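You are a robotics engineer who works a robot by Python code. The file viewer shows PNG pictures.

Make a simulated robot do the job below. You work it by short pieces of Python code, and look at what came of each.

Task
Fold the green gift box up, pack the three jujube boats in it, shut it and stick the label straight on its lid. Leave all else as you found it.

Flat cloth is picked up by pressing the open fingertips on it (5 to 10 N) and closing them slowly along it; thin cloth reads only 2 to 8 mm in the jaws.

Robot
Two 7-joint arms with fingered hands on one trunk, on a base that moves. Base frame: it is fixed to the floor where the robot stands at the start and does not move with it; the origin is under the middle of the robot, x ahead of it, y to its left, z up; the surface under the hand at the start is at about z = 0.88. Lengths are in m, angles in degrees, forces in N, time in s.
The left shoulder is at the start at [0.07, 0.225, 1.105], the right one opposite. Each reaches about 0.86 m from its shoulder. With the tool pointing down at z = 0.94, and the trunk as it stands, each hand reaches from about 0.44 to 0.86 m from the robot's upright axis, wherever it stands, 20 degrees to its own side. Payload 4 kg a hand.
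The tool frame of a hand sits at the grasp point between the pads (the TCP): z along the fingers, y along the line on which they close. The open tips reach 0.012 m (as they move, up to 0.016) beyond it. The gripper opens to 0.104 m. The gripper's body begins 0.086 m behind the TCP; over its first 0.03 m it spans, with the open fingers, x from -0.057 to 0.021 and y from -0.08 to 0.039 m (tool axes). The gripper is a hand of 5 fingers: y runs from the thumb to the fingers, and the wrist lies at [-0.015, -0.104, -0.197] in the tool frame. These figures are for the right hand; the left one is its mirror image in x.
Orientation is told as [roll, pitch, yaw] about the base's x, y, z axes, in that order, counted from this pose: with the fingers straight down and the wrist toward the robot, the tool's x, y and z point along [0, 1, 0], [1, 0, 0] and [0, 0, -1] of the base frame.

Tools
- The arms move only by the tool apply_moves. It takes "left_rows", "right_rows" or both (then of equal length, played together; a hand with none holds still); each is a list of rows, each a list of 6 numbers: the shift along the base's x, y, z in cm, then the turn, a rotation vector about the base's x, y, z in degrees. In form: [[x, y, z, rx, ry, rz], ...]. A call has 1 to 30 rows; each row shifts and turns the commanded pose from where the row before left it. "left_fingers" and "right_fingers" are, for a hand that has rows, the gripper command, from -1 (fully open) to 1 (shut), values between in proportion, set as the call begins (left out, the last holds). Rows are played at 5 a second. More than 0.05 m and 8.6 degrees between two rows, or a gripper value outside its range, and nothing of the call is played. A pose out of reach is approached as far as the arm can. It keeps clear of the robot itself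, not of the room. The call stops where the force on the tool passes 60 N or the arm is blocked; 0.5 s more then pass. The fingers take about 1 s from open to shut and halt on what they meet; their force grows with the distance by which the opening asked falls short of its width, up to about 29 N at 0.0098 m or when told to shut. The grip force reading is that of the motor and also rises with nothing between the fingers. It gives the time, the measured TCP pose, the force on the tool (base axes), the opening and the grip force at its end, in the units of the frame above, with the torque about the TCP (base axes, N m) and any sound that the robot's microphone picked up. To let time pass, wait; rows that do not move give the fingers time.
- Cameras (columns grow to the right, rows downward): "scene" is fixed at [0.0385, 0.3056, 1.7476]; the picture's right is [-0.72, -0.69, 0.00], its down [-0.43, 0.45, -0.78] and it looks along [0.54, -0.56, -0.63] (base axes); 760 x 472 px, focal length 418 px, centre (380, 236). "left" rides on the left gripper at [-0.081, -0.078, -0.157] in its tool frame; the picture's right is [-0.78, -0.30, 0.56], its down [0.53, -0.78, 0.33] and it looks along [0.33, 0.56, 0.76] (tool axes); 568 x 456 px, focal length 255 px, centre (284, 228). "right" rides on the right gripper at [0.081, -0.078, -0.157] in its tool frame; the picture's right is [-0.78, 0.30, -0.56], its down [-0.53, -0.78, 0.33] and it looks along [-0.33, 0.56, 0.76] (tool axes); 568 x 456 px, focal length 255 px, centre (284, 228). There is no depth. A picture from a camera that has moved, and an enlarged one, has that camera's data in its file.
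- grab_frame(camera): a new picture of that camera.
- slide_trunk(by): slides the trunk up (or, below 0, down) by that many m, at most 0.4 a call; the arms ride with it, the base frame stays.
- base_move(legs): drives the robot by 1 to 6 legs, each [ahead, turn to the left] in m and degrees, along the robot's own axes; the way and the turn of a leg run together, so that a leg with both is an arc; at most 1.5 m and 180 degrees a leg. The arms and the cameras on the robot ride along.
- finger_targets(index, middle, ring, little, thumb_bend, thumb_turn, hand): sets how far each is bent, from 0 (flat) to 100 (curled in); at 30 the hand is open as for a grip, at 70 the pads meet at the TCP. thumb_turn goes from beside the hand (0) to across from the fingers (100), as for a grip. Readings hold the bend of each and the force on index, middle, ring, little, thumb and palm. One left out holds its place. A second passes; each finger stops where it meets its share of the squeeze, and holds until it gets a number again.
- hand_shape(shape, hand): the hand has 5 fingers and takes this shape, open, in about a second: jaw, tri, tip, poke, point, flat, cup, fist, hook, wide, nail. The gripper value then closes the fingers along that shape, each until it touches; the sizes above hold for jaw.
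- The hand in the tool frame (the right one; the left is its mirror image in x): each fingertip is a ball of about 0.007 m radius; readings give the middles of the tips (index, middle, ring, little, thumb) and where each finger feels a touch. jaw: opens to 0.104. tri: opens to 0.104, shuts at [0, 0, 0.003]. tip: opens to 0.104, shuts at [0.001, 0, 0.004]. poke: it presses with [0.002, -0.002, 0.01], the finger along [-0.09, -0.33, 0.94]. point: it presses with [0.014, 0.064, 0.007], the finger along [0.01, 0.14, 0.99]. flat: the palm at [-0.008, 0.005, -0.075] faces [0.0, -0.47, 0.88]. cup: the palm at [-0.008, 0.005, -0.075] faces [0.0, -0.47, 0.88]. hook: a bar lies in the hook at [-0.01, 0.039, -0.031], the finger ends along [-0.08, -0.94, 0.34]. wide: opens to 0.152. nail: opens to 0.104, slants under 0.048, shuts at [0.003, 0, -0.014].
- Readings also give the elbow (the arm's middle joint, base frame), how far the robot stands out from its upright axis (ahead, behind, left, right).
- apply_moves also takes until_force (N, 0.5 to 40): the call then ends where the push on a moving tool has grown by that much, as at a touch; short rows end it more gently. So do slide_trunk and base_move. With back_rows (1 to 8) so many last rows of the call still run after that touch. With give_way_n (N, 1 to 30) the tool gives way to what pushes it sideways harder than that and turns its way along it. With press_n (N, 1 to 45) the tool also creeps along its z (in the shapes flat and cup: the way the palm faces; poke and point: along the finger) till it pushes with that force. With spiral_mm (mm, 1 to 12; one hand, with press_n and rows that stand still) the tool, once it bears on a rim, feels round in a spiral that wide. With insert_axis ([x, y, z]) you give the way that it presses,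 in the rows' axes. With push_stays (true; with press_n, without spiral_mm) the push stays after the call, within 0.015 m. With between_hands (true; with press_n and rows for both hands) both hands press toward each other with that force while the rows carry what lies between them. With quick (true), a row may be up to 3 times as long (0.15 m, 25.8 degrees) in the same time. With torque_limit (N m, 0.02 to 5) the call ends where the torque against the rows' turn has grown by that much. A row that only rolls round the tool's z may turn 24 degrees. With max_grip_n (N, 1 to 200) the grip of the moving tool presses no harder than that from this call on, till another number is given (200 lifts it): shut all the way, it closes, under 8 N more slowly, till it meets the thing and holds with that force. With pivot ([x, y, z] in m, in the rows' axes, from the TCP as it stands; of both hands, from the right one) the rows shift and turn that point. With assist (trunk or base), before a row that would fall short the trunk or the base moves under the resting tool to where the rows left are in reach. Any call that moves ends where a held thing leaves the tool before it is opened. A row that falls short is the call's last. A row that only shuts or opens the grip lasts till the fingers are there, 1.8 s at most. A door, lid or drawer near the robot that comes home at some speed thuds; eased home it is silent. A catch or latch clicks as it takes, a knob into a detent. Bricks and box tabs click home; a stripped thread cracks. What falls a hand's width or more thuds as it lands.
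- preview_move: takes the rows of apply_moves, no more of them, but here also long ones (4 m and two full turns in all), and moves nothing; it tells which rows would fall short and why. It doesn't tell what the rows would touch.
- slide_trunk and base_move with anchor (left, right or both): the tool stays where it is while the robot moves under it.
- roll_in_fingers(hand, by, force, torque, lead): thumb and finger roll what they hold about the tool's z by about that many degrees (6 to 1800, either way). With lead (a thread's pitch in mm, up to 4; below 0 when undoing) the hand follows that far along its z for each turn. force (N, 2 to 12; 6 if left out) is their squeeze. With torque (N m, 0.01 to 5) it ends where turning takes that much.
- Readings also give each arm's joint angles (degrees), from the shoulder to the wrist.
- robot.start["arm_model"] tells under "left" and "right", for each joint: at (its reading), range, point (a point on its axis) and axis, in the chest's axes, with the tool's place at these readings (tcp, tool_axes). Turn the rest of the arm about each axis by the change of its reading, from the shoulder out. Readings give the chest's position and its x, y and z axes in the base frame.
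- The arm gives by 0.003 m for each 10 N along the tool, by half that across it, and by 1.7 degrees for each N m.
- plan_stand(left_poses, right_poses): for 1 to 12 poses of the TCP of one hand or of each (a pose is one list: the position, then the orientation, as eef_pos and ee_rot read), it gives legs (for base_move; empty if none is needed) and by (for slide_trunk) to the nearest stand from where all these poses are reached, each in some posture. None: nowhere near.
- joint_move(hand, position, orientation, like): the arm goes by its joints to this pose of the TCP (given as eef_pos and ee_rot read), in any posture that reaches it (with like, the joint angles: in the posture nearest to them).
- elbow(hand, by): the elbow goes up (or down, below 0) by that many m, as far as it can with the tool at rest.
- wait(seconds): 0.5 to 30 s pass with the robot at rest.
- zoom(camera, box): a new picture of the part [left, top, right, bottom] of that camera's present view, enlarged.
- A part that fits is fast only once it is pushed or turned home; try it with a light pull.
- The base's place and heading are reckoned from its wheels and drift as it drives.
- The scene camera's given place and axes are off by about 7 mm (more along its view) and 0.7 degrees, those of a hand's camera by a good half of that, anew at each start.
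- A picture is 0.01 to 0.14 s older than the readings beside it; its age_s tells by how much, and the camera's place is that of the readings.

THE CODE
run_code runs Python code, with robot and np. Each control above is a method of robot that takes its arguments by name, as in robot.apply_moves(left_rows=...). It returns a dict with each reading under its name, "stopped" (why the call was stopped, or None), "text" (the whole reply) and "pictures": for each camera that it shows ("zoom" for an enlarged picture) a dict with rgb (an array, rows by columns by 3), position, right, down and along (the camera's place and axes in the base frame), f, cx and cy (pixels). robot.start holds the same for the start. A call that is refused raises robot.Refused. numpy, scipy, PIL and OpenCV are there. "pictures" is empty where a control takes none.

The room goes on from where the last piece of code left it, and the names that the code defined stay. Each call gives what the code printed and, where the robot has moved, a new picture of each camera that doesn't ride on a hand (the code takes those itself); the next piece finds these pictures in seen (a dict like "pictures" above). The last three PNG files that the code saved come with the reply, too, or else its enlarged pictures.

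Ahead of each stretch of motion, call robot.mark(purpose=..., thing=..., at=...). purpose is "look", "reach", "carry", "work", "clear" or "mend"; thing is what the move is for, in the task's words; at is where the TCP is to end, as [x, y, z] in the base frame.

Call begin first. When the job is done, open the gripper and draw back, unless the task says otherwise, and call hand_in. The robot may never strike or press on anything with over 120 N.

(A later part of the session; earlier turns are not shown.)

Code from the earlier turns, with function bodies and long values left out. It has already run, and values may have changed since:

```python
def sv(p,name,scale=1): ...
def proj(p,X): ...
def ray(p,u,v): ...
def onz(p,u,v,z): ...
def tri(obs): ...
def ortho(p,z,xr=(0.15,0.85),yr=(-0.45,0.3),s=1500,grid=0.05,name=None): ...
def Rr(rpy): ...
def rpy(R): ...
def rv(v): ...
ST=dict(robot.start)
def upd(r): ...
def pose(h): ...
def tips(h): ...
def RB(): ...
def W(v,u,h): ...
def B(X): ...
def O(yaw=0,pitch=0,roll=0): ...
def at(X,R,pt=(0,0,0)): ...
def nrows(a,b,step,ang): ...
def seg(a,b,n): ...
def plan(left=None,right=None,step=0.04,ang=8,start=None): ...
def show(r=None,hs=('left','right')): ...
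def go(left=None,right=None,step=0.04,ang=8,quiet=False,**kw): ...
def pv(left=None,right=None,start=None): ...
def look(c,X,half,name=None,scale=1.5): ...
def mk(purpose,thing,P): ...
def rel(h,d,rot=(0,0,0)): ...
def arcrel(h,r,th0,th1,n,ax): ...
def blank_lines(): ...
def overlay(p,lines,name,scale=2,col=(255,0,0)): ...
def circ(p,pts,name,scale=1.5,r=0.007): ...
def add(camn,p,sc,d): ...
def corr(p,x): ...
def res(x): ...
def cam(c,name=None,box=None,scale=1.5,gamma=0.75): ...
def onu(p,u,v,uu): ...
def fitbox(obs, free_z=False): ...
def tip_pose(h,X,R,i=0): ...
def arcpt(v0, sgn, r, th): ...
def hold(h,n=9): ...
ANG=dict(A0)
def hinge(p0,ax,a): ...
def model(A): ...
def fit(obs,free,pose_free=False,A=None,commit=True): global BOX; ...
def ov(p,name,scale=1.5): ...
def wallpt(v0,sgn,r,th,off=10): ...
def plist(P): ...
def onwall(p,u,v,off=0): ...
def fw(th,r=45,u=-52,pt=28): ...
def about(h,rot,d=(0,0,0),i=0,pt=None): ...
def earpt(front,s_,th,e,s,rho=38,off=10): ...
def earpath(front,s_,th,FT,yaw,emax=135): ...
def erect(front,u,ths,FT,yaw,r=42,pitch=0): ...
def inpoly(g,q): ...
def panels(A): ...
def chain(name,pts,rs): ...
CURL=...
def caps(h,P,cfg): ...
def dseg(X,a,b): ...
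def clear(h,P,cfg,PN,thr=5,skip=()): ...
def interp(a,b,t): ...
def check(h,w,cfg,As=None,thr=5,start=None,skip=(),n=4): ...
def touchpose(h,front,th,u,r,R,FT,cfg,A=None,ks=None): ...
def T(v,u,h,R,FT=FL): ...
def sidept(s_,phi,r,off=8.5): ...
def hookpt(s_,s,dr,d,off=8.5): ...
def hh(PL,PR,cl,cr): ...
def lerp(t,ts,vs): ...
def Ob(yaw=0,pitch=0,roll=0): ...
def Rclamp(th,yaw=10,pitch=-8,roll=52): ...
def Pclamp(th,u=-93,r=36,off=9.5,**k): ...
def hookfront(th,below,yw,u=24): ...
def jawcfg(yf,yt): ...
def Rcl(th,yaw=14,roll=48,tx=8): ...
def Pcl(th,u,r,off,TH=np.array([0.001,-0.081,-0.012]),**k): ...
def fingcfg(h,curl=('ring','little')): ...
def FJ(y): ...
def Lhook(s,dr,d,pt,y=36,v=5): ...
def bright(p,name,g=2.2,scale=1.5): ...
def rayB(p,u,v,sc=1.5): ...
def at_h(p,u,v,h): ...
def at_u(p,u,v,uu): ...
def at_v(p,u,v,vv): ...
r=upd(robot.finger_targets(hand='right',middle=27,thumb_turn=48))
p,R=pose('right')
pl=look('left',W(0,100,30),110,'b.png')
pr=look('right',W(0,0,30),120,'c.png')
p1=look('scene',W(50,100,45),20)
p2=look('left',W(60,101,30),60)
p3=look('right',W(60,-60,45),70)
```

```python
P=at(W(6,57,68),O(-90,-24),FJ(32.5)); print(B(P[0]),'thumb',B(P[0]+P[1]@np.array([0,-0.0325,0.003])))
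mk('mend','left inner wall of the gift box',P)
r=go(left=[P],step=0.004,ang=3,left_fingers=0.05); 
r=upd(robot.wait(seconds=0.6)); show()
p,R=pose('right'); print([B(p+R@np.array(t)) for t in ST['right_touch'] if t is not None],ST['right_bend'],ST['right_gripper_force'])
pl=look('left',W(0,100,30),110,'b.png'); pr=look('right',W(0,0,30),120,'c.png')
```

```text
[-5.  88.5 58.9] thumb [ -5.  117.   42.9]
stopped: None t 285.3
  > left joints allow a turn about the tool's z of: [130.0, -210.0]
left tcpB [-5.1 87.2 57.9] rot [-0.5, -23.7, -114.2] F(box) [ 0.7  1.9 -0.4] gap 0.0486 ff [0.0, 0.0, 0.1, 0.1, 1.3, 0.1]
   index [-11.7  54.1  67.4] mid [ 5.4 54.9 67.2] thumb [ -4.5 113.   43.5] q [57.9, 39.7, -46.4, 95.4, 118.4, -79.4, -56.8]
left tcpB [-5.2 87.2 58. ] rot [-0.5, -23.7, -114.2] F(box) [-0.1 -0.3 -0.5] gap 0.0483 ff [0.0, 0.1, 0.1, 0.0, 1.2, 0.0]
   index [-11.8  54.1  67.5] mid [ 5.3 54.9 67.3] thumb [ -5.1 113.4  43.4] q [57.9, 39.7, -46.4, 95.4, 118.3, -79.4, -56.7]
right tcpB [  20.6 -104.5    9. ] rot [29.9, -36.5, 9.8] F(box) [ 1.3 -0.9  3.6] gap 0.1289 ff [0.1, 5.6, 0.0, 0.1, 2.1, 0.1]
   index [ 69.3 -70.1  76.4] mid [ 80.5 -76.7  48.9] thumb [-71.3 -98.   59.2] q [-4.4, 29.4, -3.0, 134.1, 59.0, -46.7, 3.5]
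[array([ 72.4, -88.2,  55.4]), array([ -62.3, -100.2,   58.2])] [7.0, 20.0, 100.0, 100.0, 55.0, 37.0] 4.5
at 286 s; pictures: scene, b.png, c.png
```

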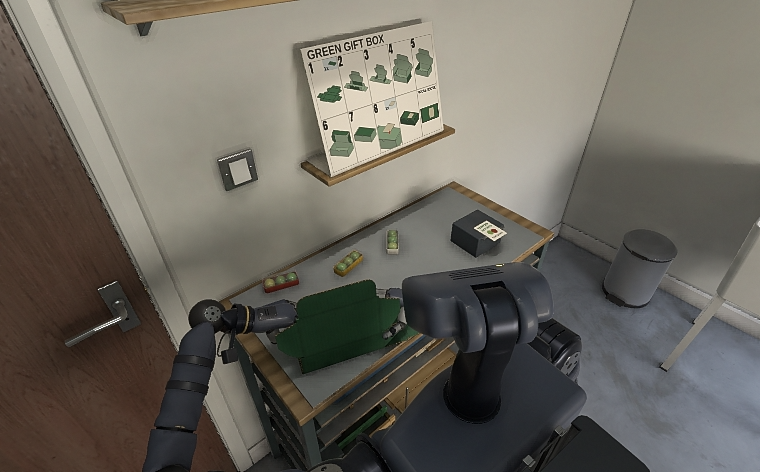

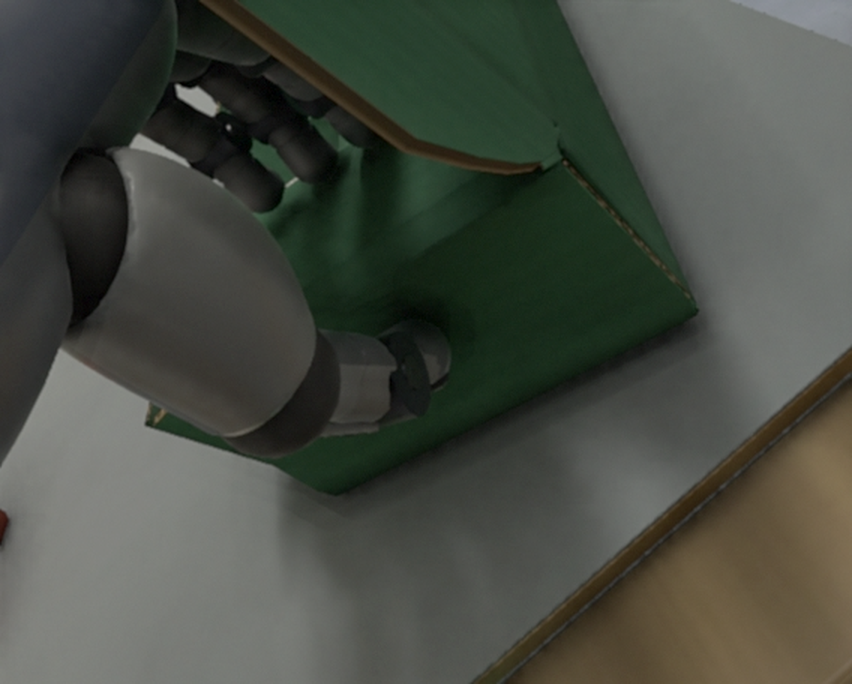

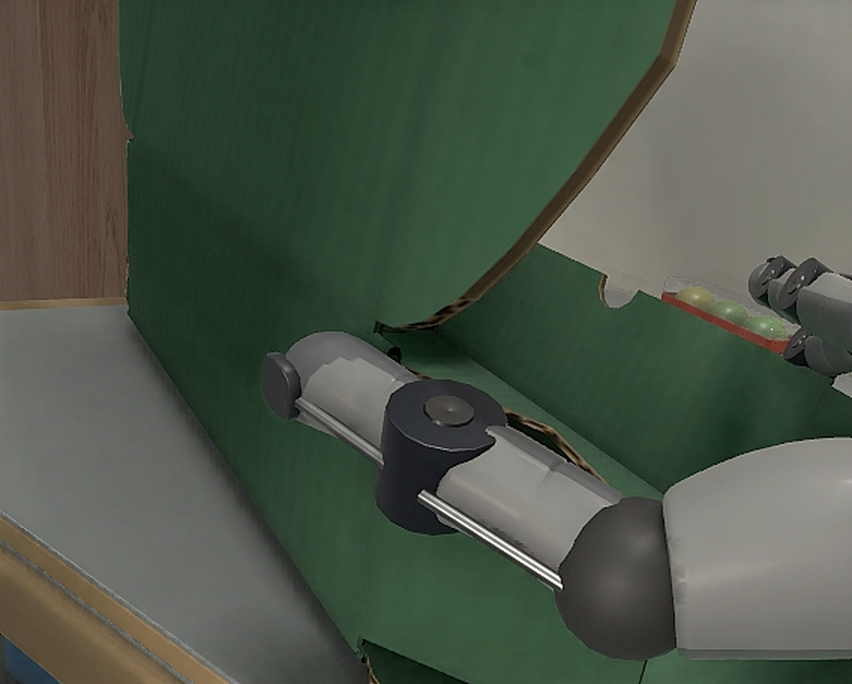

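```python
mk('work','front wall of the gift box',pose('right'))
r=upd(robot.finger_targets(hand='right',middle=32)); show(r)
p,R=pose('right'); print([B(p+R@np.array(t)) for t in ST['right_touch'] if t is not None],ST['right_bend'],ST['right_gripper_force'])
pl=look('left',W(0,100,30),110,'b.png'); pr=look('right',W(0,0,30),120,'c.png')
```

```text
stopped: None t 286.8
left tcpB [-5.2 87.2 58. ] rot [-0.5, -23.7, -114.2] F(box) [-0.   1.5  0.1] gap 0.0487 ff [0.0, 0.1, 0.0, 0.1, 0.9, 0.0]
   index [-11.8  54.1  67.5] mid [ 5.3 54.9 67.3] thumb [ -5.1 113.4  43.4] q [57.9, 39.8, -46.4, 95.4, 118.3, -79.4, -56.7]
right tcpB [  22.4 -103.4    7.9] rot [29.8, -36.6, 9.8] F(box) [ 1.9 -1.   5.7] gap 0.1287 ff [0.0, 5.9, 0.1, 0.2, 2.3, 0.0]
   index [ 71.  -69.1  75.5] mid [ 79.1 -75.9  44.9] thumb [-68.5 -95.9  57.1] q [-4.4, 29.4, -3.0, 134.1, 59.0, -46.6, 3.5]
[array([ 71.5, -88.1,  56. ]), array([-60.1, -98.2,  56.9])] [7.0, 22.0, 100.0, 100.0, 55.0, 37.0] 4.2
at 287 s; pictures: scene, b.png, c.png
```

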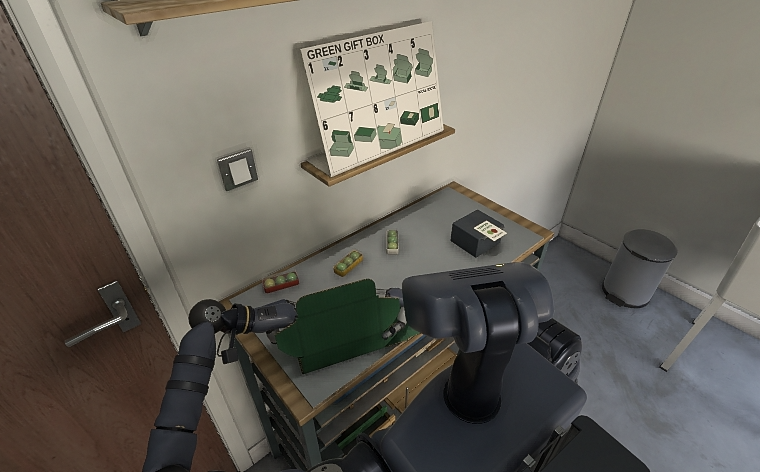

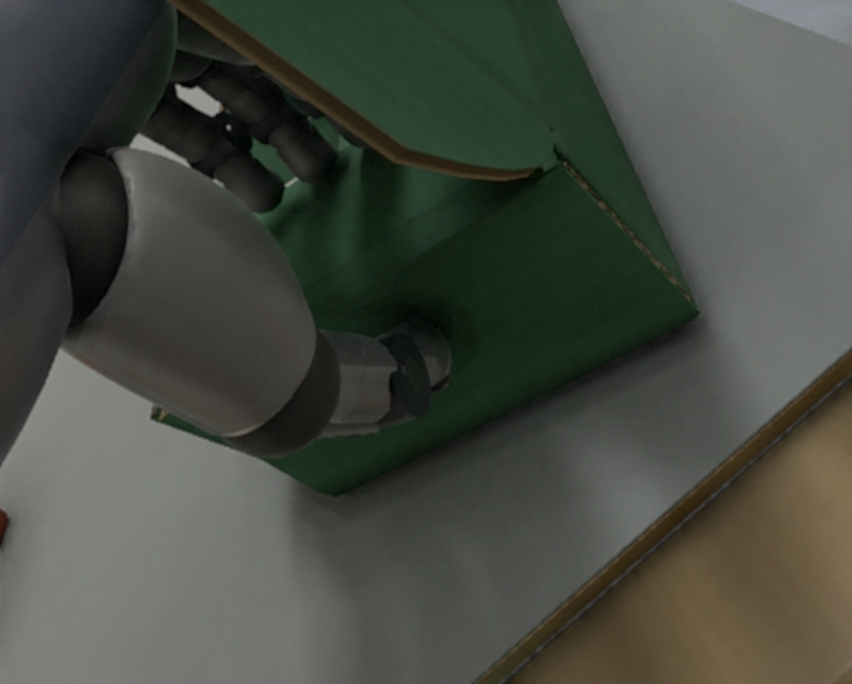

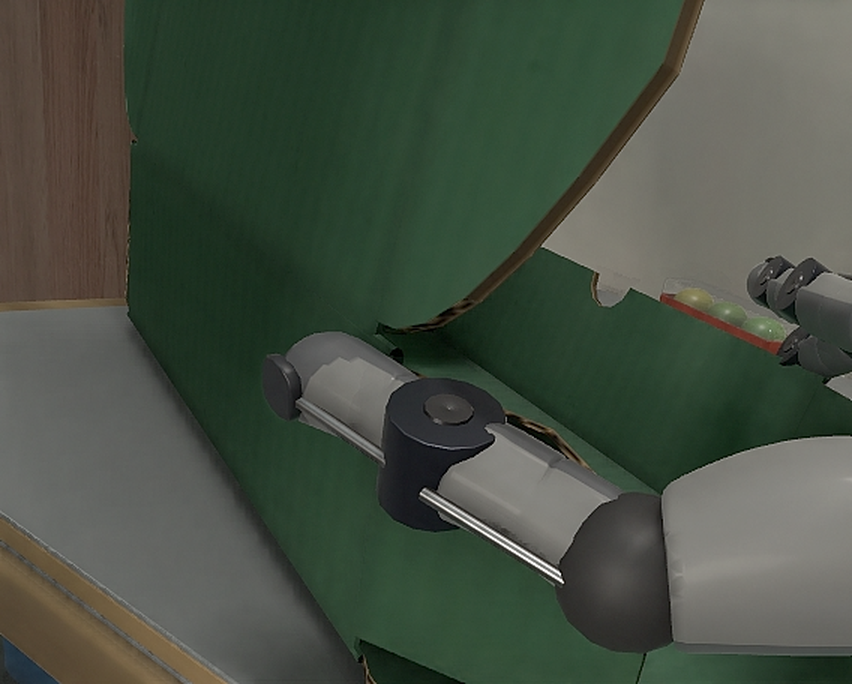

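```python
PR=about('right',[0,-5,0],d=(-1,0,-3),i=4)
r=go(right=[PR],step=0.004,ang=2)
r=upd(robot.finger_targets(hand='right',middle=36)); show(r)
p,R=pose('right'); print([B(p+R@np.array(t)) for t in ST['right_touch'] if t is not None],ST['right_bend'],ST['right_gripper_force'])
pl=look('left',W(0,100,30),110,'b.png'); pr=look('right',W(0,0,30),120,'c.png')
```

```text
stopped: None t 288.2
  > right joints allow a turn about the tool's z of: [40.0, -220.0]
right tcpB [  23.5 -103.    12.9] rot [26.1, -40.2, 12.5] F(box) [-0.2 -0.8  1.2] gap 0.1277 ff [0.0, 3.2, 0.0, 0.4, 2.3, 0.0]
   index [ 66.2 -68.1  84. ] mid [ 71.2 -77.2  46.2] thumb [-70.3 -95.1  54.6] q [-5.1, 29.0, -3.0, 134.4, 59.2, -44.2, -1.4]
stopped: None t 289.6
left tcpB [-5.1 87.5 57.8] rot [-0.5, -23.7, -114.2] F(box) [-0.2  1.9  0. ] gap 0.0489 ff [0.0, 0.0, 0.0, 0.0, 1.7, 0.0]
   index [-11.6  54.4  67.3] mid [ 5.5 55.2 67.1] thumb [ -5.1 113.7  43.2] q [58.7, 40.3, -47.6, 95.4, 119.1, -78.7, -57.0]
right tcpB [  23.6 -102.8   13. ] rot [26.1, -40.3, 12.7] F(box) [ 0.  -1.3  2.8] gap 0.1273 ff [0.1, 3.7, 0.0, 0.5, 2.2, 0.1]
   index [ 66.1 -67.8  84.2] mid [ 68.8 -78.9  44.1] thumb [-70.3 -95.2  54.6] q [-5.0, 29.1, -3.0, 134.4, 59.4, -44.2, -1.6]
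[array([ 62.9, -88.3,  58. ]), array([  63. , -152.4,   36. ]), array([-61.6, -97.2,  53.5])] [7.0, 30.0, 100.0, 100.0, 51.0, 39.0] 3.2
at 290 s; pictures: scene, b.png, c.png
```

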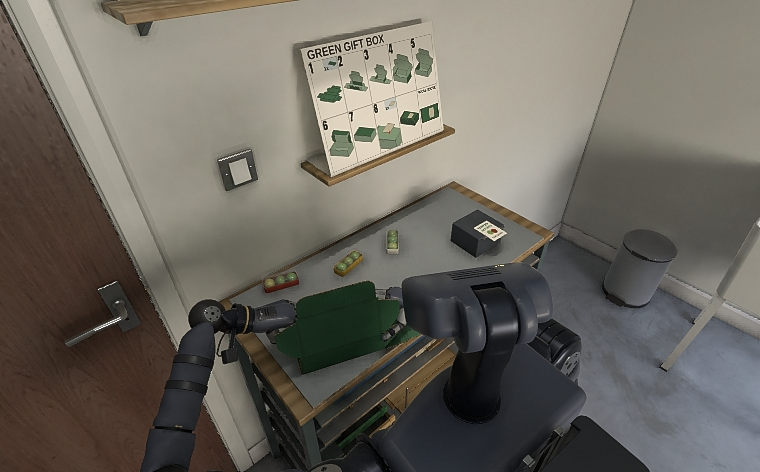

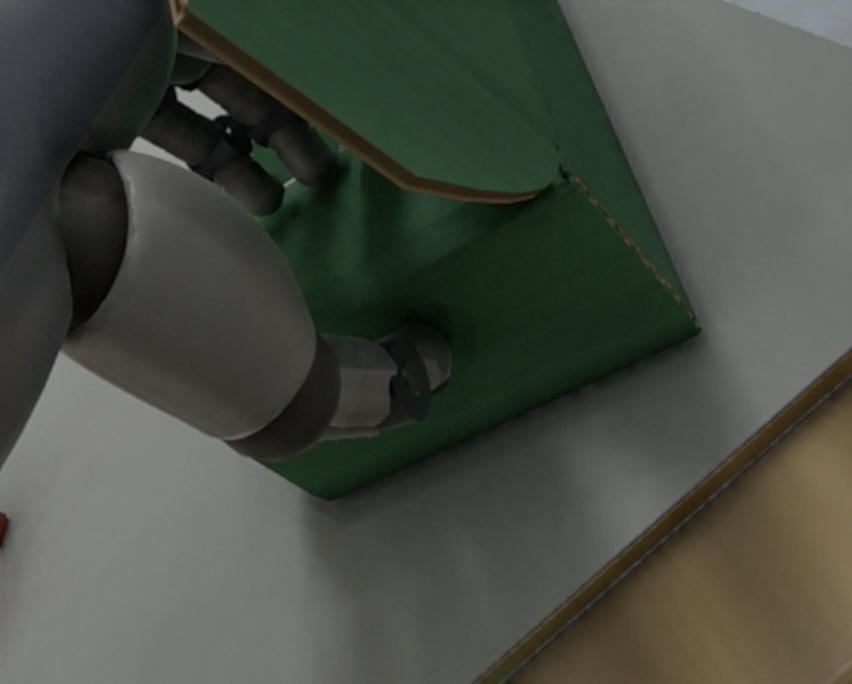

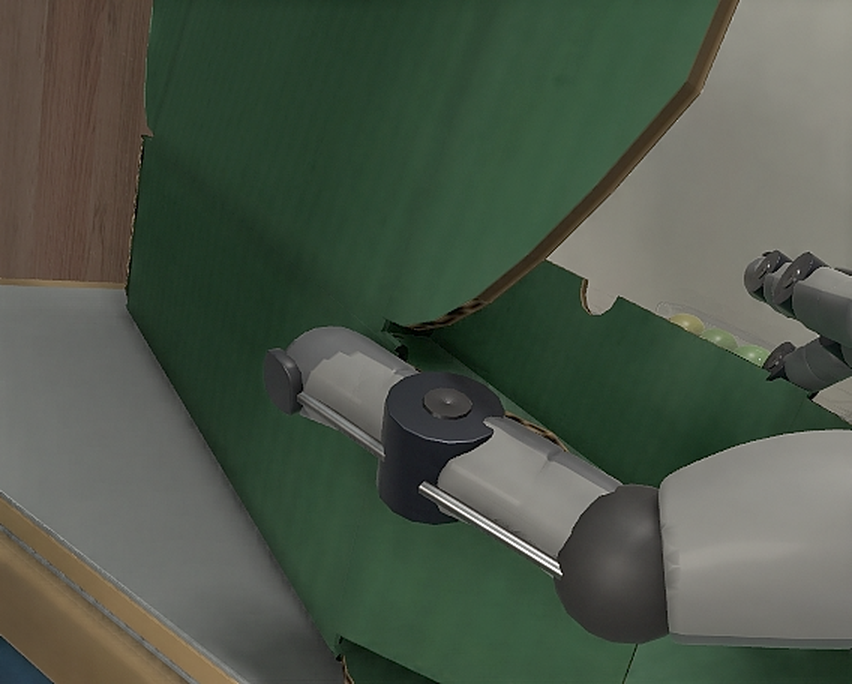

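```python
ANG.update(f=90,b=90,ty=0,dz=0,tx=0,sL3=55)
fit([(pl,1.5,{'cBL':(698,328),'cFL':(332,495),'sideBL':(573,180)}),
     (pr,1.5,{'cBL':(128,304),'cBR':(340,654),'nL':(583,280),'nR':(619,296),'BtopL':(143,135),'BtopR':(403,352),'FtopR':(811,397)})],['b','f','sL'],True)
show()
P1=at(W(6,60.5,50),O(-90,-15),FJ(27)); print(B(P1[0]),'thumb',B(P1[0]+P1[1]@np.array([0,-0.027,0.003])))
P2=at(W(6,66,37),O(-90,-5),FJ(23)); print(B(P2[0]),'thumb',B(P2[0]+P2[1]@np.array([0,-0.023,0.003])))
mk('work','left inner wall of the gift box',W(-5,100,30))
r=go(left=[P1],step=0.008,left_fingers=0.27)
if ST['left_ft_force'][2]<7:
    r=go(left=[P2],step=0.006,left_fingers=0.42,until_force=6)
show(None,['right'])
pl=look('left',W(0,100,30),110,'b.png'); pr=look('right',W(0,0,30),120,'c.png')
```

```text
{'b': 90.7, 'f': 85.3, 'sL': 89.5} c [ 0.568  -0.0923  0.8905] yaw -24.9 res [-0.4 -2.3 -3.7  0.4 -0.9  0.2 -2.2  0.1 -0.5 -0.9 -0.   0.2  0.3  1.2
 -0.4  2.4  0.1  2.  -0.9 -0.5]
left tcpB [-7.2 84.5 57.8] rot [-0.5, -23.7, -114.2] F(box) [-0.2  1.9  0. ] gap 0.0489 ff [0.0, 0.0, 0.0, 0.0, 1.7, 0.0]
   index [-13.5  51.3  67.3] mid [ 3.6 52.3 67.1] thumb [ -7.5 110.7  43.2] q [58.7, 40.3, -47.6, 95.4, 119.1, -78.7, -57.0]
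right tcpB [  23.2 -105.6   13. ] rot [26.1, -40.3, 12.7] F(box) [ 0.1 -1.3  2.8] gap 0.1273 ff [0.1, 3.7, 0.0, 0.5, 2.2, 0.1]
   index [ 65.4 -70.1  84.2] mid [ 68.3 -81.2  44.1] thumb [-70.7 -98.9  54.6] q [-5.0, 29.1, -3.0, 134.4, 59.4, -44.2, -1.6]
[-5.  87.7 47.4] thumb [ -5.  113.   37.5]
[-5.  89.3 39.5] thumb [ -5.  112.   34.5]
stopped: None t 290.7
  > left joints allow a turn about the tool's z of: [130.0, -240.0]
left tcpB [-5.2 86.7 48.6] rot [0.0, -15.1, -114.9] F(box) [0.2 1.1 0.2] gap 0.0407 ff [0.7, 0.2, 0.0, 0.1, 1.8, 0.1]
   index [-11.1  59.7  51.7] mid [ 6.1 58.7 52. ] thumb [ -4.9 110.1  40.3] q [62.6, 39.3, -51.2, 96.3, 113.1, -81.2, -53.7]
stopped: None t 291.9
  > left joints allow a turn about the tool's z of: [130.0, -200.0]
left tcpB [-3.7 91.2 42.3] rot [0.3, -4.8, -114.5] F(box) [-0.8  5.6  4.7] gap 0.0284 ff [1.2, 0.2, 0.1, 0.0, 7.2, 0.0]
   index [-9.4 72.5 40.2] mid [ 7.6 71.4 41.3] thumb [ -3.4 109.5  38.9] q [67.1, 37.9, -55.4, 98.2, 106.0, -84.1, -48.4]
right tcpB [  23.  -105.3   13. ] rot [25.9, -40.1, 12.5] F(box) [ 0.3 -2.3  1.9] gap 0.1268 ff [0.0, 3.4, 0.0, 0.6, 2.4, 0.0]
   index [ 65.5 -69.8  84. ] mid [ 68.2 -81.1  43.9] thumb [-70.9 -97.9  54.7] q [-5.1, 29.1, -3.0, 134.4, 59.3, -44.2, -1.5]
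at 292 s; pictures: scene, b.png, c.png
```

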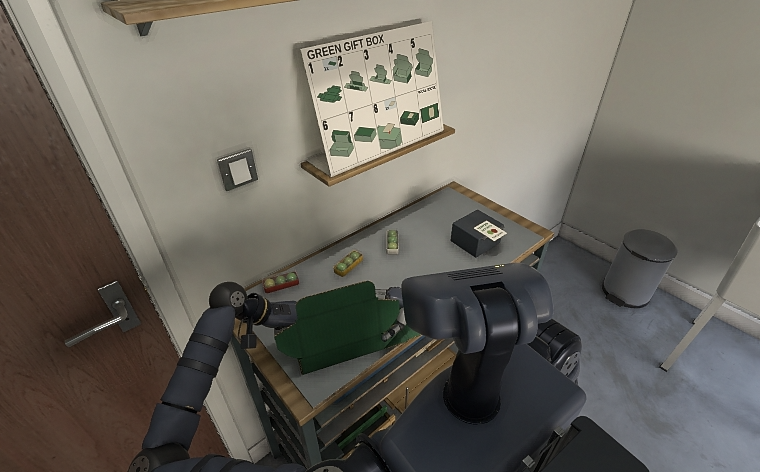

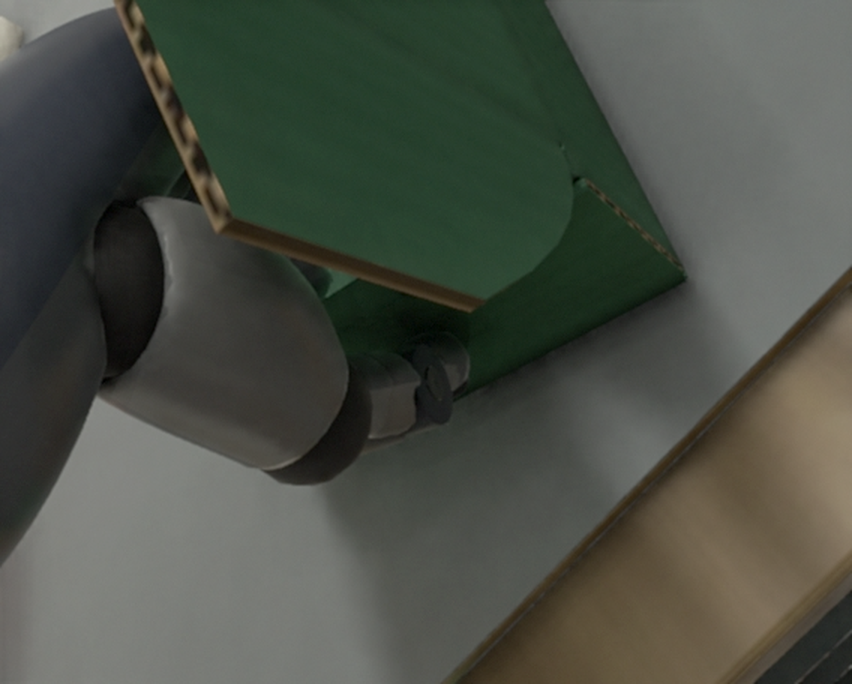

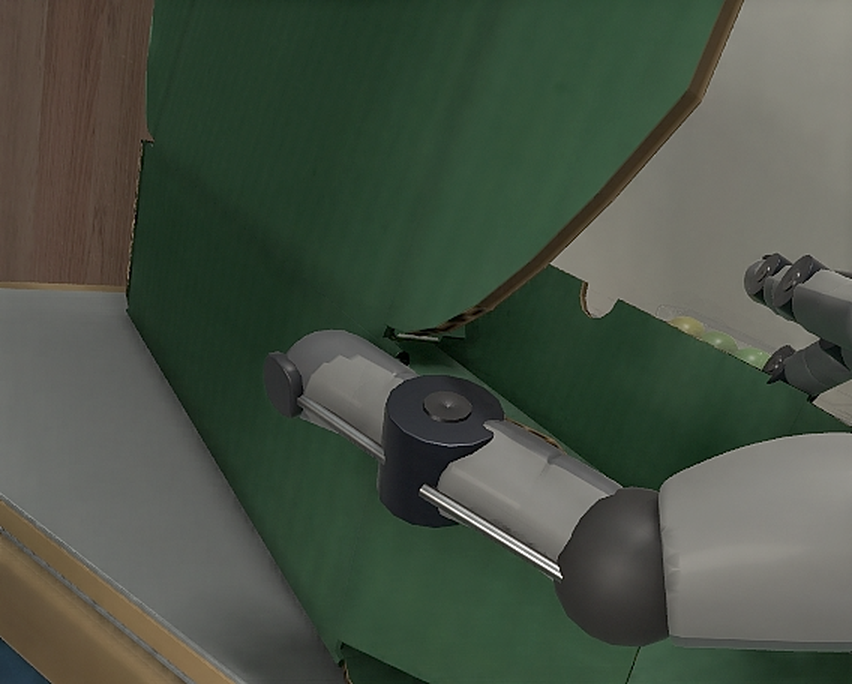

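```python
r=go(left=[(W(-4,97.5,37),O(-90,0))],step=0.003,ang=2,left_fingers=1,max_grip_n=200); print(r['text'][-600:])
print(ST['left_fingertips'],ST['left_touch'],ST['left_gripper_force']); show(None,['right'])
pl=look('left',W(0,100,30),110,'b.png'); pr=look('right',W(20,90,10),50); bright(pr,'c.png')
```

```text
stopped: None t 293.3
  > left joints allow a turn about the tool's z of: [130.0, -200.0]
left tcpB [-4.7 97.4 36.2] rot [0.0, -0.3, -115.3] F(box) [0.5 7.2 3.4] gap 0.0153 ff [6.3, 2.0, 0.2, 0.0, 15.6, 0.0]
   index [-11.2  85.8  33.8] mid [ 6.2 85.3 34.2] thumb [ -5.2 106.3  35.1] q [68.8, 37.3, -57.2, 97.9, 103.7, -86.6, -47.7]
8, -0.0618], [-0.0353, -0.0091, -0.0667], [0.0902, -0.0268, -0.0418]]
right_touch: [-, [-0.0084, 0.0601, -0.0131], -, [-0.0515, 0.0169, -0.0427], [0.0803, -0.0243, -0.0431]]
right_joint angles: [-5.2, 29.1, -2.9, 134.4, 59.6, -44.1, -1.6]
right_elbow: [0.1167, -0.4001, 0.8151]
left joints allow a turn about the tool's z of: [130.0, -200.0]
trunk travel left (down, up): [-0.6, 0.34]
robot x, y, heading: [0.1225, -0.007, -10.1]
stands out: [0.576, 0.27, 0.492, 0.457]
chest position: [0.1201, -0.0104, 1.1066]
chest axes: [[0.9846, -0.175, 0.0002], [0.175, 0.9846, -0.0005], [-0.0001, 0.0005, 1.0]]
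[[-0.0064, 0.0116, 0.0025], [0.011, 0.012, 0.0021], [0.028, 0.013, 0.0005], [0.0424, 0.0145, -0.0124], [-0.0005, -0.0089, 0.0011]] [[-0.006, 0.0057, 0.0021], [0.0119, 0.0058, 0.0015], None, None, [-0.0011, -0.0035, 0.0009]] 22.9
right tcpB [  22.9 -106.    13.4] rot [26.1, -40.3, 12.4] F(box) [ 0.1 -3.7  2.6] gap 0.1276 ff [0.0, 3.4, 0.0, 0.5, 3.2, 0.1]
   index [ 65.3 -70.8  84.6] mid [ 68.5 -83.   44.3] thumb [-71.  -98.8  55. ] q [-5.2, 29.1, -2.9, 134.4, 59.6, -44.1, -1.6]
at 293 s; pictures: scene, b.png, c.png
```

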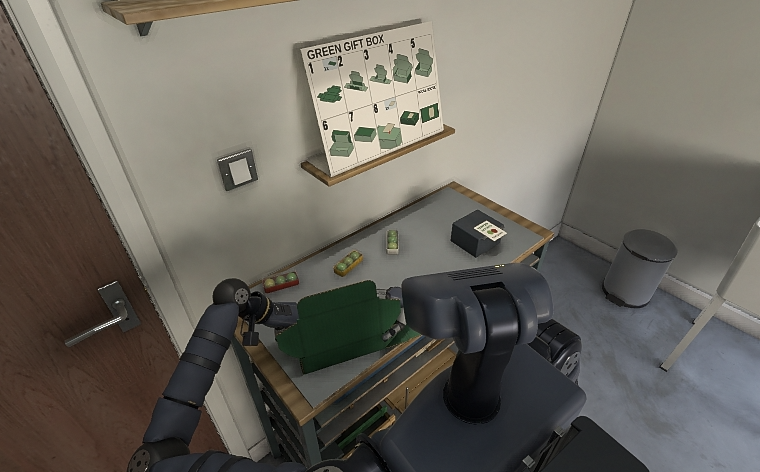

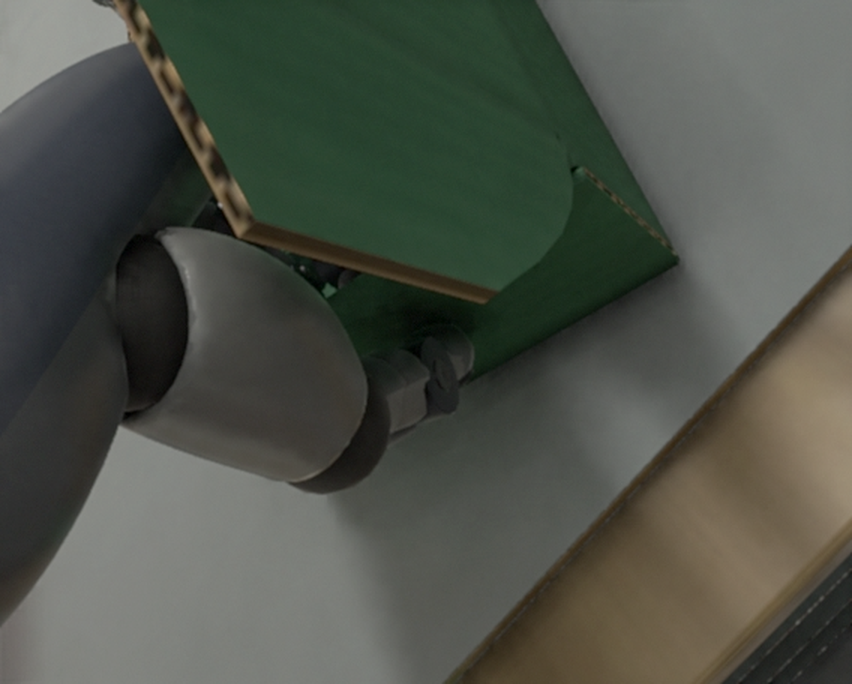

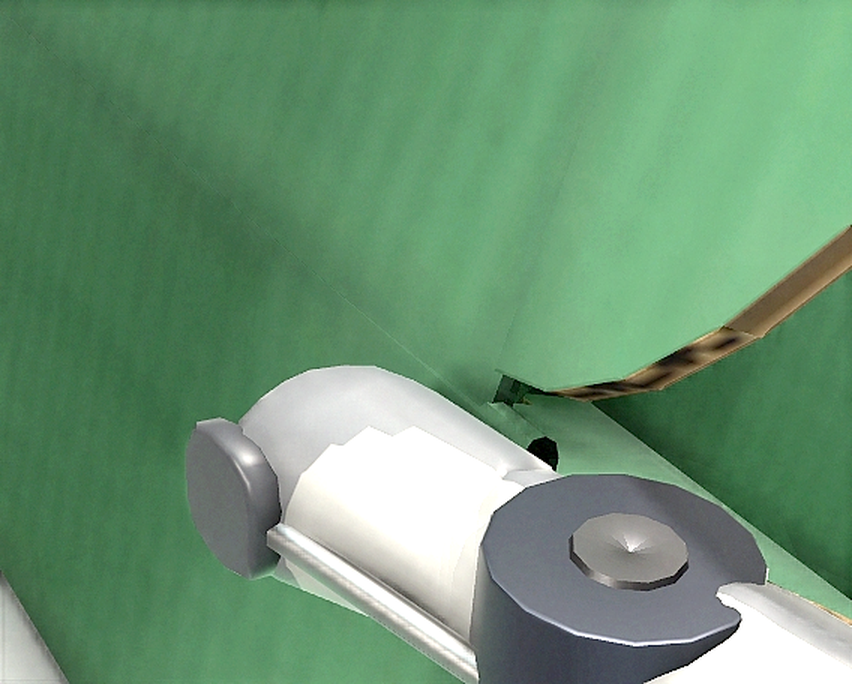

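```python
r=go(left=[rel('left',[0,2.5,0]),rel('left',[0,2.5,-10])],step=0.002)
print(ST['left_fingertips'],ST['left_touch'],ST['left_gripper_force']); show(None,['right'])
pl=look('left',W(0,100,30),110,'b.png')
```

```text
stopped: None t 294.9
  > left joints allow a turn about the tool's z of: [130.0, -200.0]
left tcpB [-4.7 98.4 35.2] rot [0.4, -0.6, -115.6] F(box) [-2.5  5.7 20.4] gap 0.0118 ff [13.4, 6.6, 3.9, 0.3, 30.0, 0.0]
   index [-11.   88.   32.3] mid [ 5.6 86.8 33.3] thumb [ -5.1 107.3  34. ] q [68.4, 37.4, -57.0, 97.7, 103.8, -86.3, -48.6]
[[-0.0061, 0.0104, 0.003], [0.0105, 0.0114, 0.0021], [0.0271, 0.0116, 0.0003], [0.0425, 0.0124, -0.012], [-0.0005, -0.0089, 0.0011]] [[-0.0062, 0.0065, 0.0034], [0.0111, 0.0062, 0.0018], [0.0272, 0.0065, 0.0], [0.0419, 0.0055, -0.0118], [-0.0013, -0.0031, 0.0011]] 28.7
right tcpB [  22.2 -104.8   12.8] rot [26.1, -40.3, 12.4] F(box) [ 2.4 -2.2  1.5] gap 0.1271 ff [0.0, 4.0, 0.1, 0.3, 1.9, 0.0]
   index [ 64.6 -69.6  84. ] mid [ 67.9 -81.8  43.7] thumb [-70.8 -97.5  54. ] q [-5.1, 29.1, -3.0, 134.3, 59.3, -44.2, -1.4]
at 295 s; pictures: scene, b.png
```

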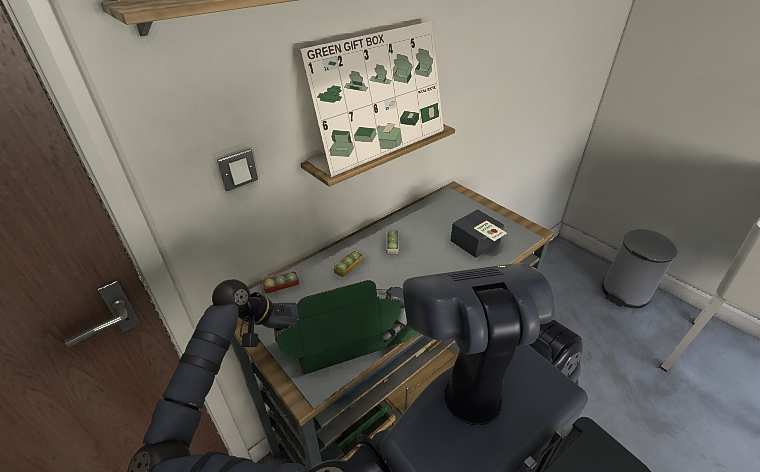

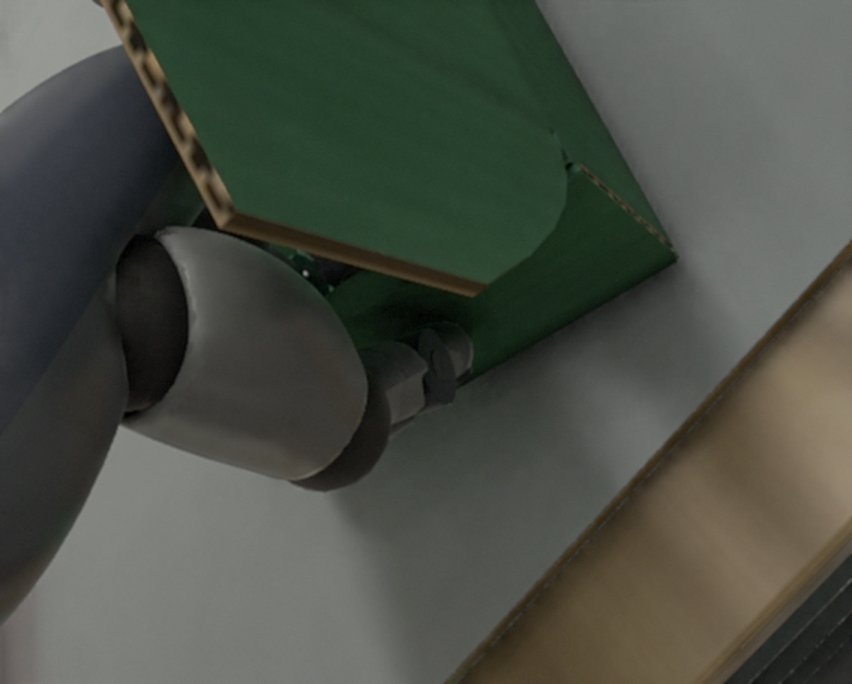

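```python
print(r['text']); print([k for k in ST if not k.startswith(('left','right'))])
p1=look('left',W(-55,101,45),38); bright(p1,'a.png')
p2=look('left',W(10,100,58),38); bright(p2,'b.png')
p3=look('scene',W(-50,100,35),20); bright(p3,'c.png')
```

```text
t: 294.9
left_eef_pos: [0.6051, -0.001, 0.9257]
left_ee_rot: [0.4, -0.6, -115.6]
left_ft_force: [0.1, 6.2, 20.4]
left_torque: [-0.02, 0.03, -0.17]
left_finger_gap: 0.0118
left_gripper_force: 28.7
left_shape: jaw
left_bend: [69.0, 69.0, 67.0, 68.0, 66.0, 100.0]
left_finger forces: [13.4, 6.6, 3.9, 0.3, 30.0, 0.0]
left_fingertips: [[-0.0061, 0.0104, 0.003], [0.0105, 0.0114, 0.0021], [0.0271, 0.0116, 0.0003], [0.0425, 0.0124, -0.012], [-0.0005, -0.0089, 0.0011]]
left_touch: [[-0.0062, 0.0065, 0.0034], [0.0111, 0.0062, 0.0018], [0.0272, 0.0065, 0.0], [0.0419, 0.0055, -0.0118], [-0.0013, -0.0031, 0.0011]]
left_joint angles: [68.4, 37.4, -57.0, 97.7, 103.8, -86.3, -48.6]
left_elbow: [0.5138, 0.3358, 1.0166]
right_eef_pos: [0.5441, -0.1967, 0.9033]
right_ee_rot: [26.1, -40.3, 12.4]
right_ft_force: [1.3, -3.0, 1.5]
right_torque: [0.12, -0.07, 0.03]
right_finger_gap: 0.1271
right_gripper_force: 2.6
right_shape: fingers
right_bend: [7.0, 31.0, 100.0, 100.0, 50.0, 39.0]
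right_finger forces: [0.0, 4.0, 0.1, 0.3, 1.9, 0.0]
right_fingertips: [[0.0103, 0.088, -0.0157], [-0.0123, 0.0583, 0.004], [-0.0235, -0.0088, -0.0618], [-0.0353, -0.0091, -0.0667], [0.0894, -0.0264, -0.0413]]
right_touch: [-, [-0.0086, 0.0597, -0.0138], -, [-0.0509, 0.0168, -0.0433], [0.0794, -0.0243, -0.0421]]
right_joint angles: [-5.1, 29.1, -3.0, 134.3, 59.3, -44.2, -1.4]
right_elbow: [0.1149, -0.402, 0.8162]
left joints allow a turn about the tool's z of: [130.0, -200.0]
trunk travel left (down, up): [-0.6, 0.34]
robot x, y, heading: [0.1225, -0.007, -10.1]
stands out: [0.575, 0.27, 0.492, 0.457]
chest position: [0.1163, -0.0098, 1.1046]
chest axes: [[0.9846, -0.1749, 0.0017], [0.1749, 0.9846, 0.0001], [-0.0016, 0.0002, 1.0]]
['stopped', 'text', 't', 'trunk travel left (down, up)', 'robot x, y, heading', 'stands out', 'chest position', 'chest axes', 'pictures', 'arm_model', 'stopped in row 6 (left hand)', 'stopped in row 6 (right hand)', 'stopped in row 5 (right hand)', 'stopped in row 7 (right hand)', 'stopped in row 4 (right hand)', 'stopped in row 3 (right hand)', 'stopped in row 5 (left hand)', 'stopped in row 3 (left hand)']
at 295 s; pictures: a.png, b.png, c.png
```

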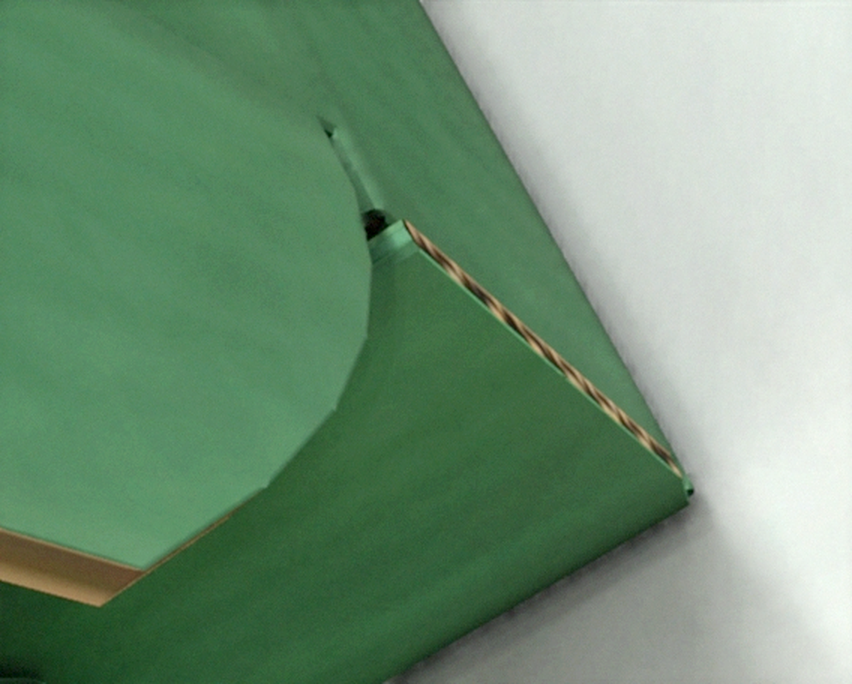

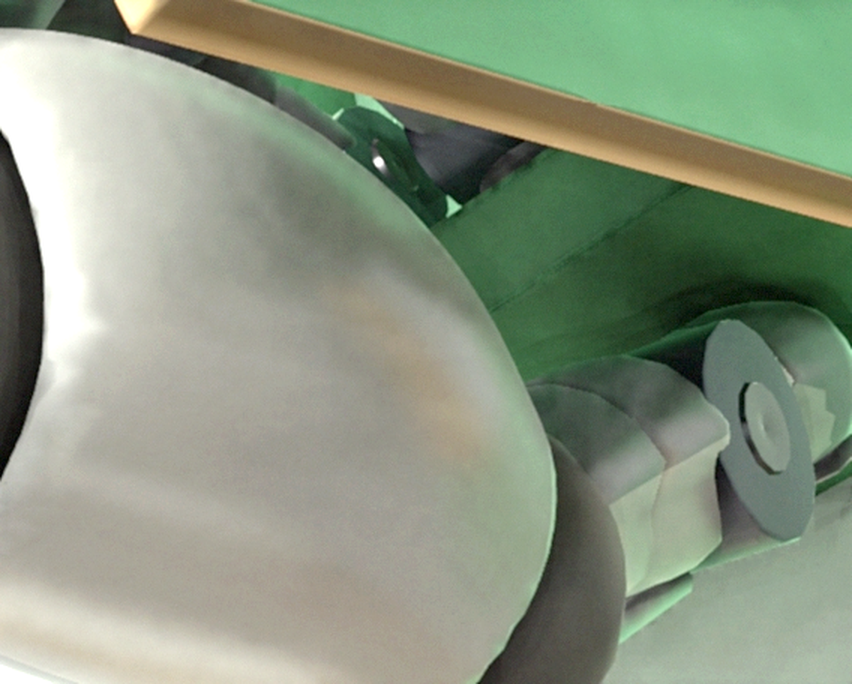

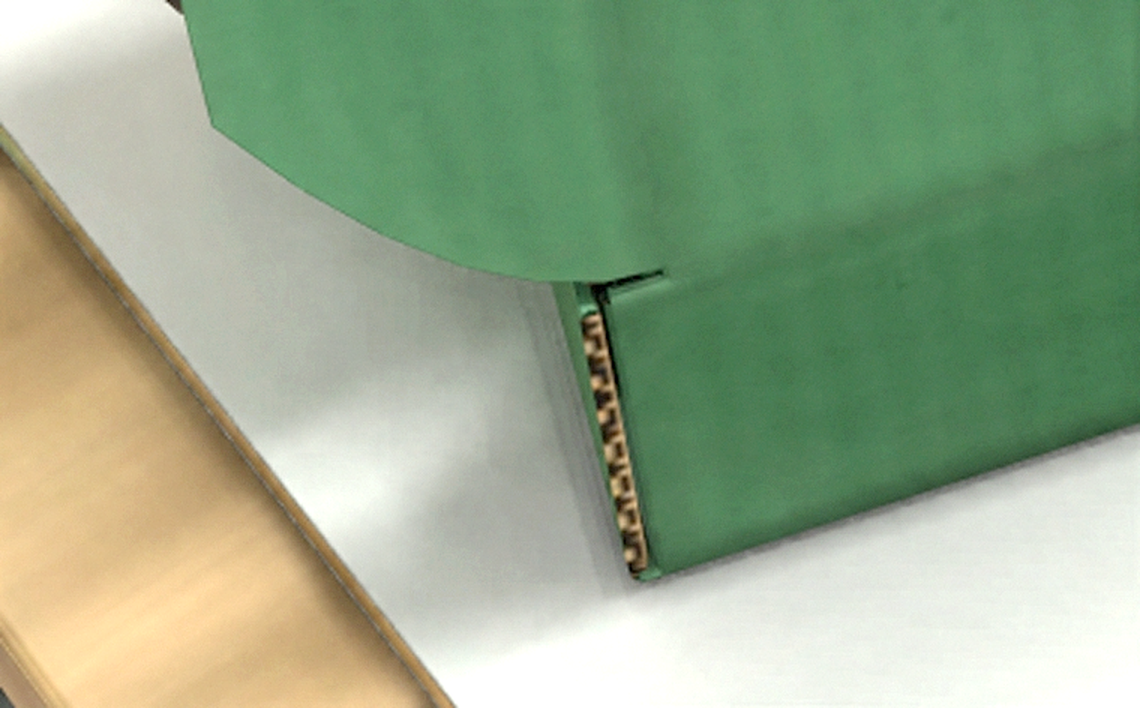

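```python
r=go(left=[rel('left',[0,1.5,-10])],step=0.003,max_grip_n=6,left_fingers=1)
print(ST['left_fingertips'],ST['left_touch'],ST['left_gripper_force'])
r=upd(robot.apply_moves(left_rows=[[0]*6]*5,max_grip_n=200,left_fingers=1)); show(r)
print(ST['left_fingertips'],ST['left_touch'],ST['left_gripper_force'])
pl=look('left',W(0,100,30),110,'b.png')
```

```text
stopped: None t 296.3
  > left joints allow a turn about the tool's z of: [130.0, -200.0]
left tcpB [-4.7 98.1 16.3] rot [0.2, -0.3, -115.6] F(box) [-0.7  0.   4.2] gap 0.0137 ff [1.5, 0.7, 1.6, 0.4, 3.8, 0.0]
   index [-10.5  86.4  13.1] mid [ 6.4 84.9 14.4] thumb [ -5.5 107.3  15.1] q [66.6, 37.7, -57.6, 97.9, 102.5, -85.2, -49.6]
[[-0.0057, 0.0117, 0.0033], [0.0113, 0.013, 0.002], [0.0281, 0.0123, 0.0003], [0.0425, 0.0124, -0.012], [-0.0009, -0.0092, 0.0012]] [[-0.0054, 0.0061, 0.0032], [0.0109, 0.006, 0.0022], [0.0279, 0.0055, 0.0], [0.0416, 0.0067, -0.0122], [-0.001, -0.0027, 0.002]] 5.5
stopped: None t 297.5
  > left joints allow a turn about the tool's z of: [130.0, -200.0]
left tcpB [-4.8 98.5 15.8] rot [-0.1, -0.4, -115.8] F(box) [-0.2  0.   3.8] gap 0.0096 ff [13.0, 6.2, 3.8, 1.8, 25.6, 0.0]
   index [-11.4  87.6  13.3] mid [ 6.3 87.2 12.8] thumb [ -5.9 105.5  15. ] q [66.6, 37.7, -57.7, 97.7, 102.6, -85.3, -49.8]
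right tcpB [  21.8 -106.8   13. ] rot [26.1, -40.4, 12.4] F(box) [ 0.1 -2.3  1.7] gap 0.1266 ff [0.1, 2.6, 0.0, 0.5, 2.4, 0.1]
   index [ 64.1 -71.6  84.3] mid [ 65.8 -82.3  45.1] thumb [-71.2 -99.5  54.1] q [-5.3, 29.1, -2.9, 134.4, 59.5, -43.9, -1.7]
[[-0.0064, 0.011, 0.0026], [0.0113, 0.0111, 0.0031], [0.027, 0.0107, 0.0], [0.0429, 0.0106, -0.0131], [-0.0012, -0.007, 0.0008]] [[-0.0056, 0.0071, 0.0031], [0.0114, 0.0068, 0.0038], [0.0273, 0.0067, -0.0002], [0.0429, 0.0074, -0.0137], [-0.0016, -0.0033, 0.0006]] 28.9
at 298 s; pictures: scene, b.png
```

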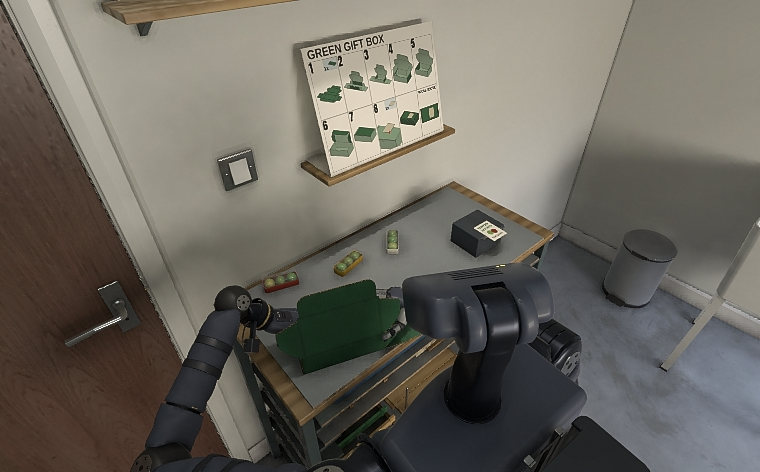

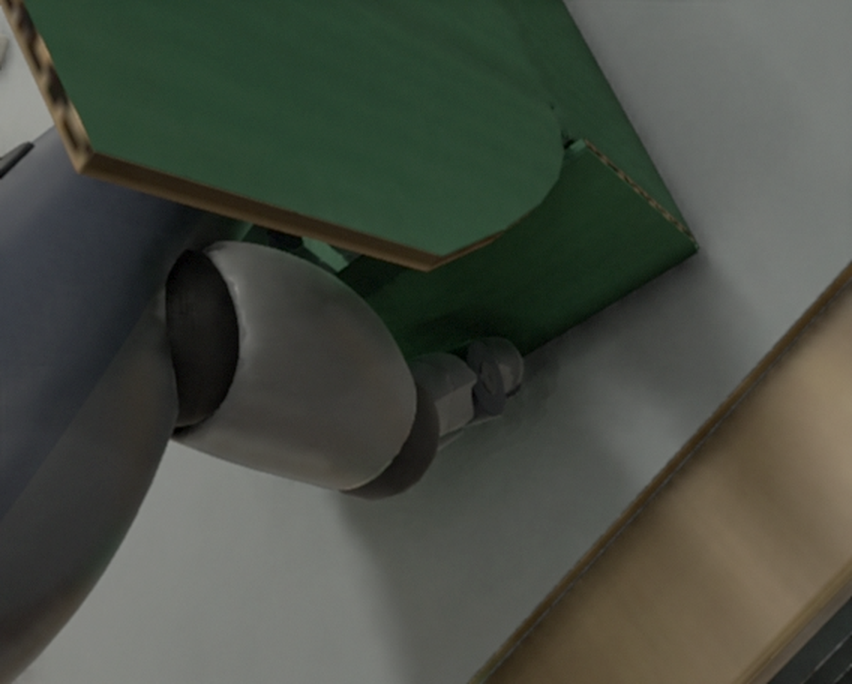

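```python
print([k for k in ST if 'sound' in k or 'heard' in k or 'click' in k], CURL)
Pup=(W(0,100,80),O(-90,-15))
r=pv(left=[(W(-2,99,50),O(-90,-5)),Pup])
mk('work','left inner wall of the gift box',Pup)
r=upd(robot.apply_moves(left_rows=[[0]*6],left_fingers=0.55)); show(r,['left'])
pl=look('left',W(0,100,30),110,'a.png')
r=go(left=[(W(-2,99,50),O(-90,-5)),Pup],step=0.015)
pl=look('left',W(0,100,30),110,'b.png'); pr=look('right',W(0,0,30),120,'c.png')
```

```text
[] [('mid', array([ -7.,  46., -82.]), array([-10.,  23., -43.]), 9.5), ('mid', array([-10.,  23., -43.]), array([-10.,  -1., -44.]), 9), ('mid', array([-10.,  -1., -44.]), array([-11.,  -7., -58.]), 7), ('ring', array([-24.,  42., -86.]), array([-25.,  20., -48.]), 9.5), ('ring', array([-25.,  20., -48.]), array([-25.,  -4., -50.]), 9), ('ring', array([-25.,  -4., -50.]), array([-25., -10., -64.]), 7), ('little', array([-45.,  33., -92.]), array([-40.,  15., -60.]), 9.5), ('little', array([-40.,  15., -60.]), array([-38.,  -4., -56.]), 9), ('little', array([-38.,  -4., -56.]), array([-37., -10., -67.]), 7)]
every row is in reach
left fingertips at the last pose, as now bent (base frame): [[0.6, -0.009, 0.968], [0.615, -0.016, 0.968], [0.63, -0.022, 0.971], [0.646, -0.026, 0.983], [0.612, 0.005, 0.965]]
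stopped: None t 299.1
  > left joints allow a turn about the tool's z of: [130.0, -200.0]
left tcpB [-4.9 98.2 15.9] rot [-0.1, -0.4, -115.8] F(box) [ 0.3  0.3 -0.3] gap 0.0235 ff [0.1, 0.0, 0.0, 0.1, 0.0, 0.0]
   index [-11.6  79.9  12.5] mid [ 5.7 79.1 12.4] thumb [ -4.3 116.9  12.9] q [66.5, 37.7, -57.6, 97.9, 102.5, -85.3, -49.7]
stopped: None t 300.9
  > left joints allow a turn about the tool's z of: [120.0, -210.0]
left tcpB [ -0.  101.5  77.7] rot [-0.4, -14.9, -114.3] F(box) [ 0.3 -0.2  0.4] gap 0.0225 ff [0.1, 0.0, 0.1, 0.0, 0.0, 0.0]
   index [-6.2 82.7 79. ] mid [11.1 82.4 79. ] thumb [ -0.6 120.3  70.3] q [65.4, 39.1, -48.8, 94.0, 114.7, -85.2, -52.1]
at 301 s; pictures: scene, a.png, b.png, c.png
```

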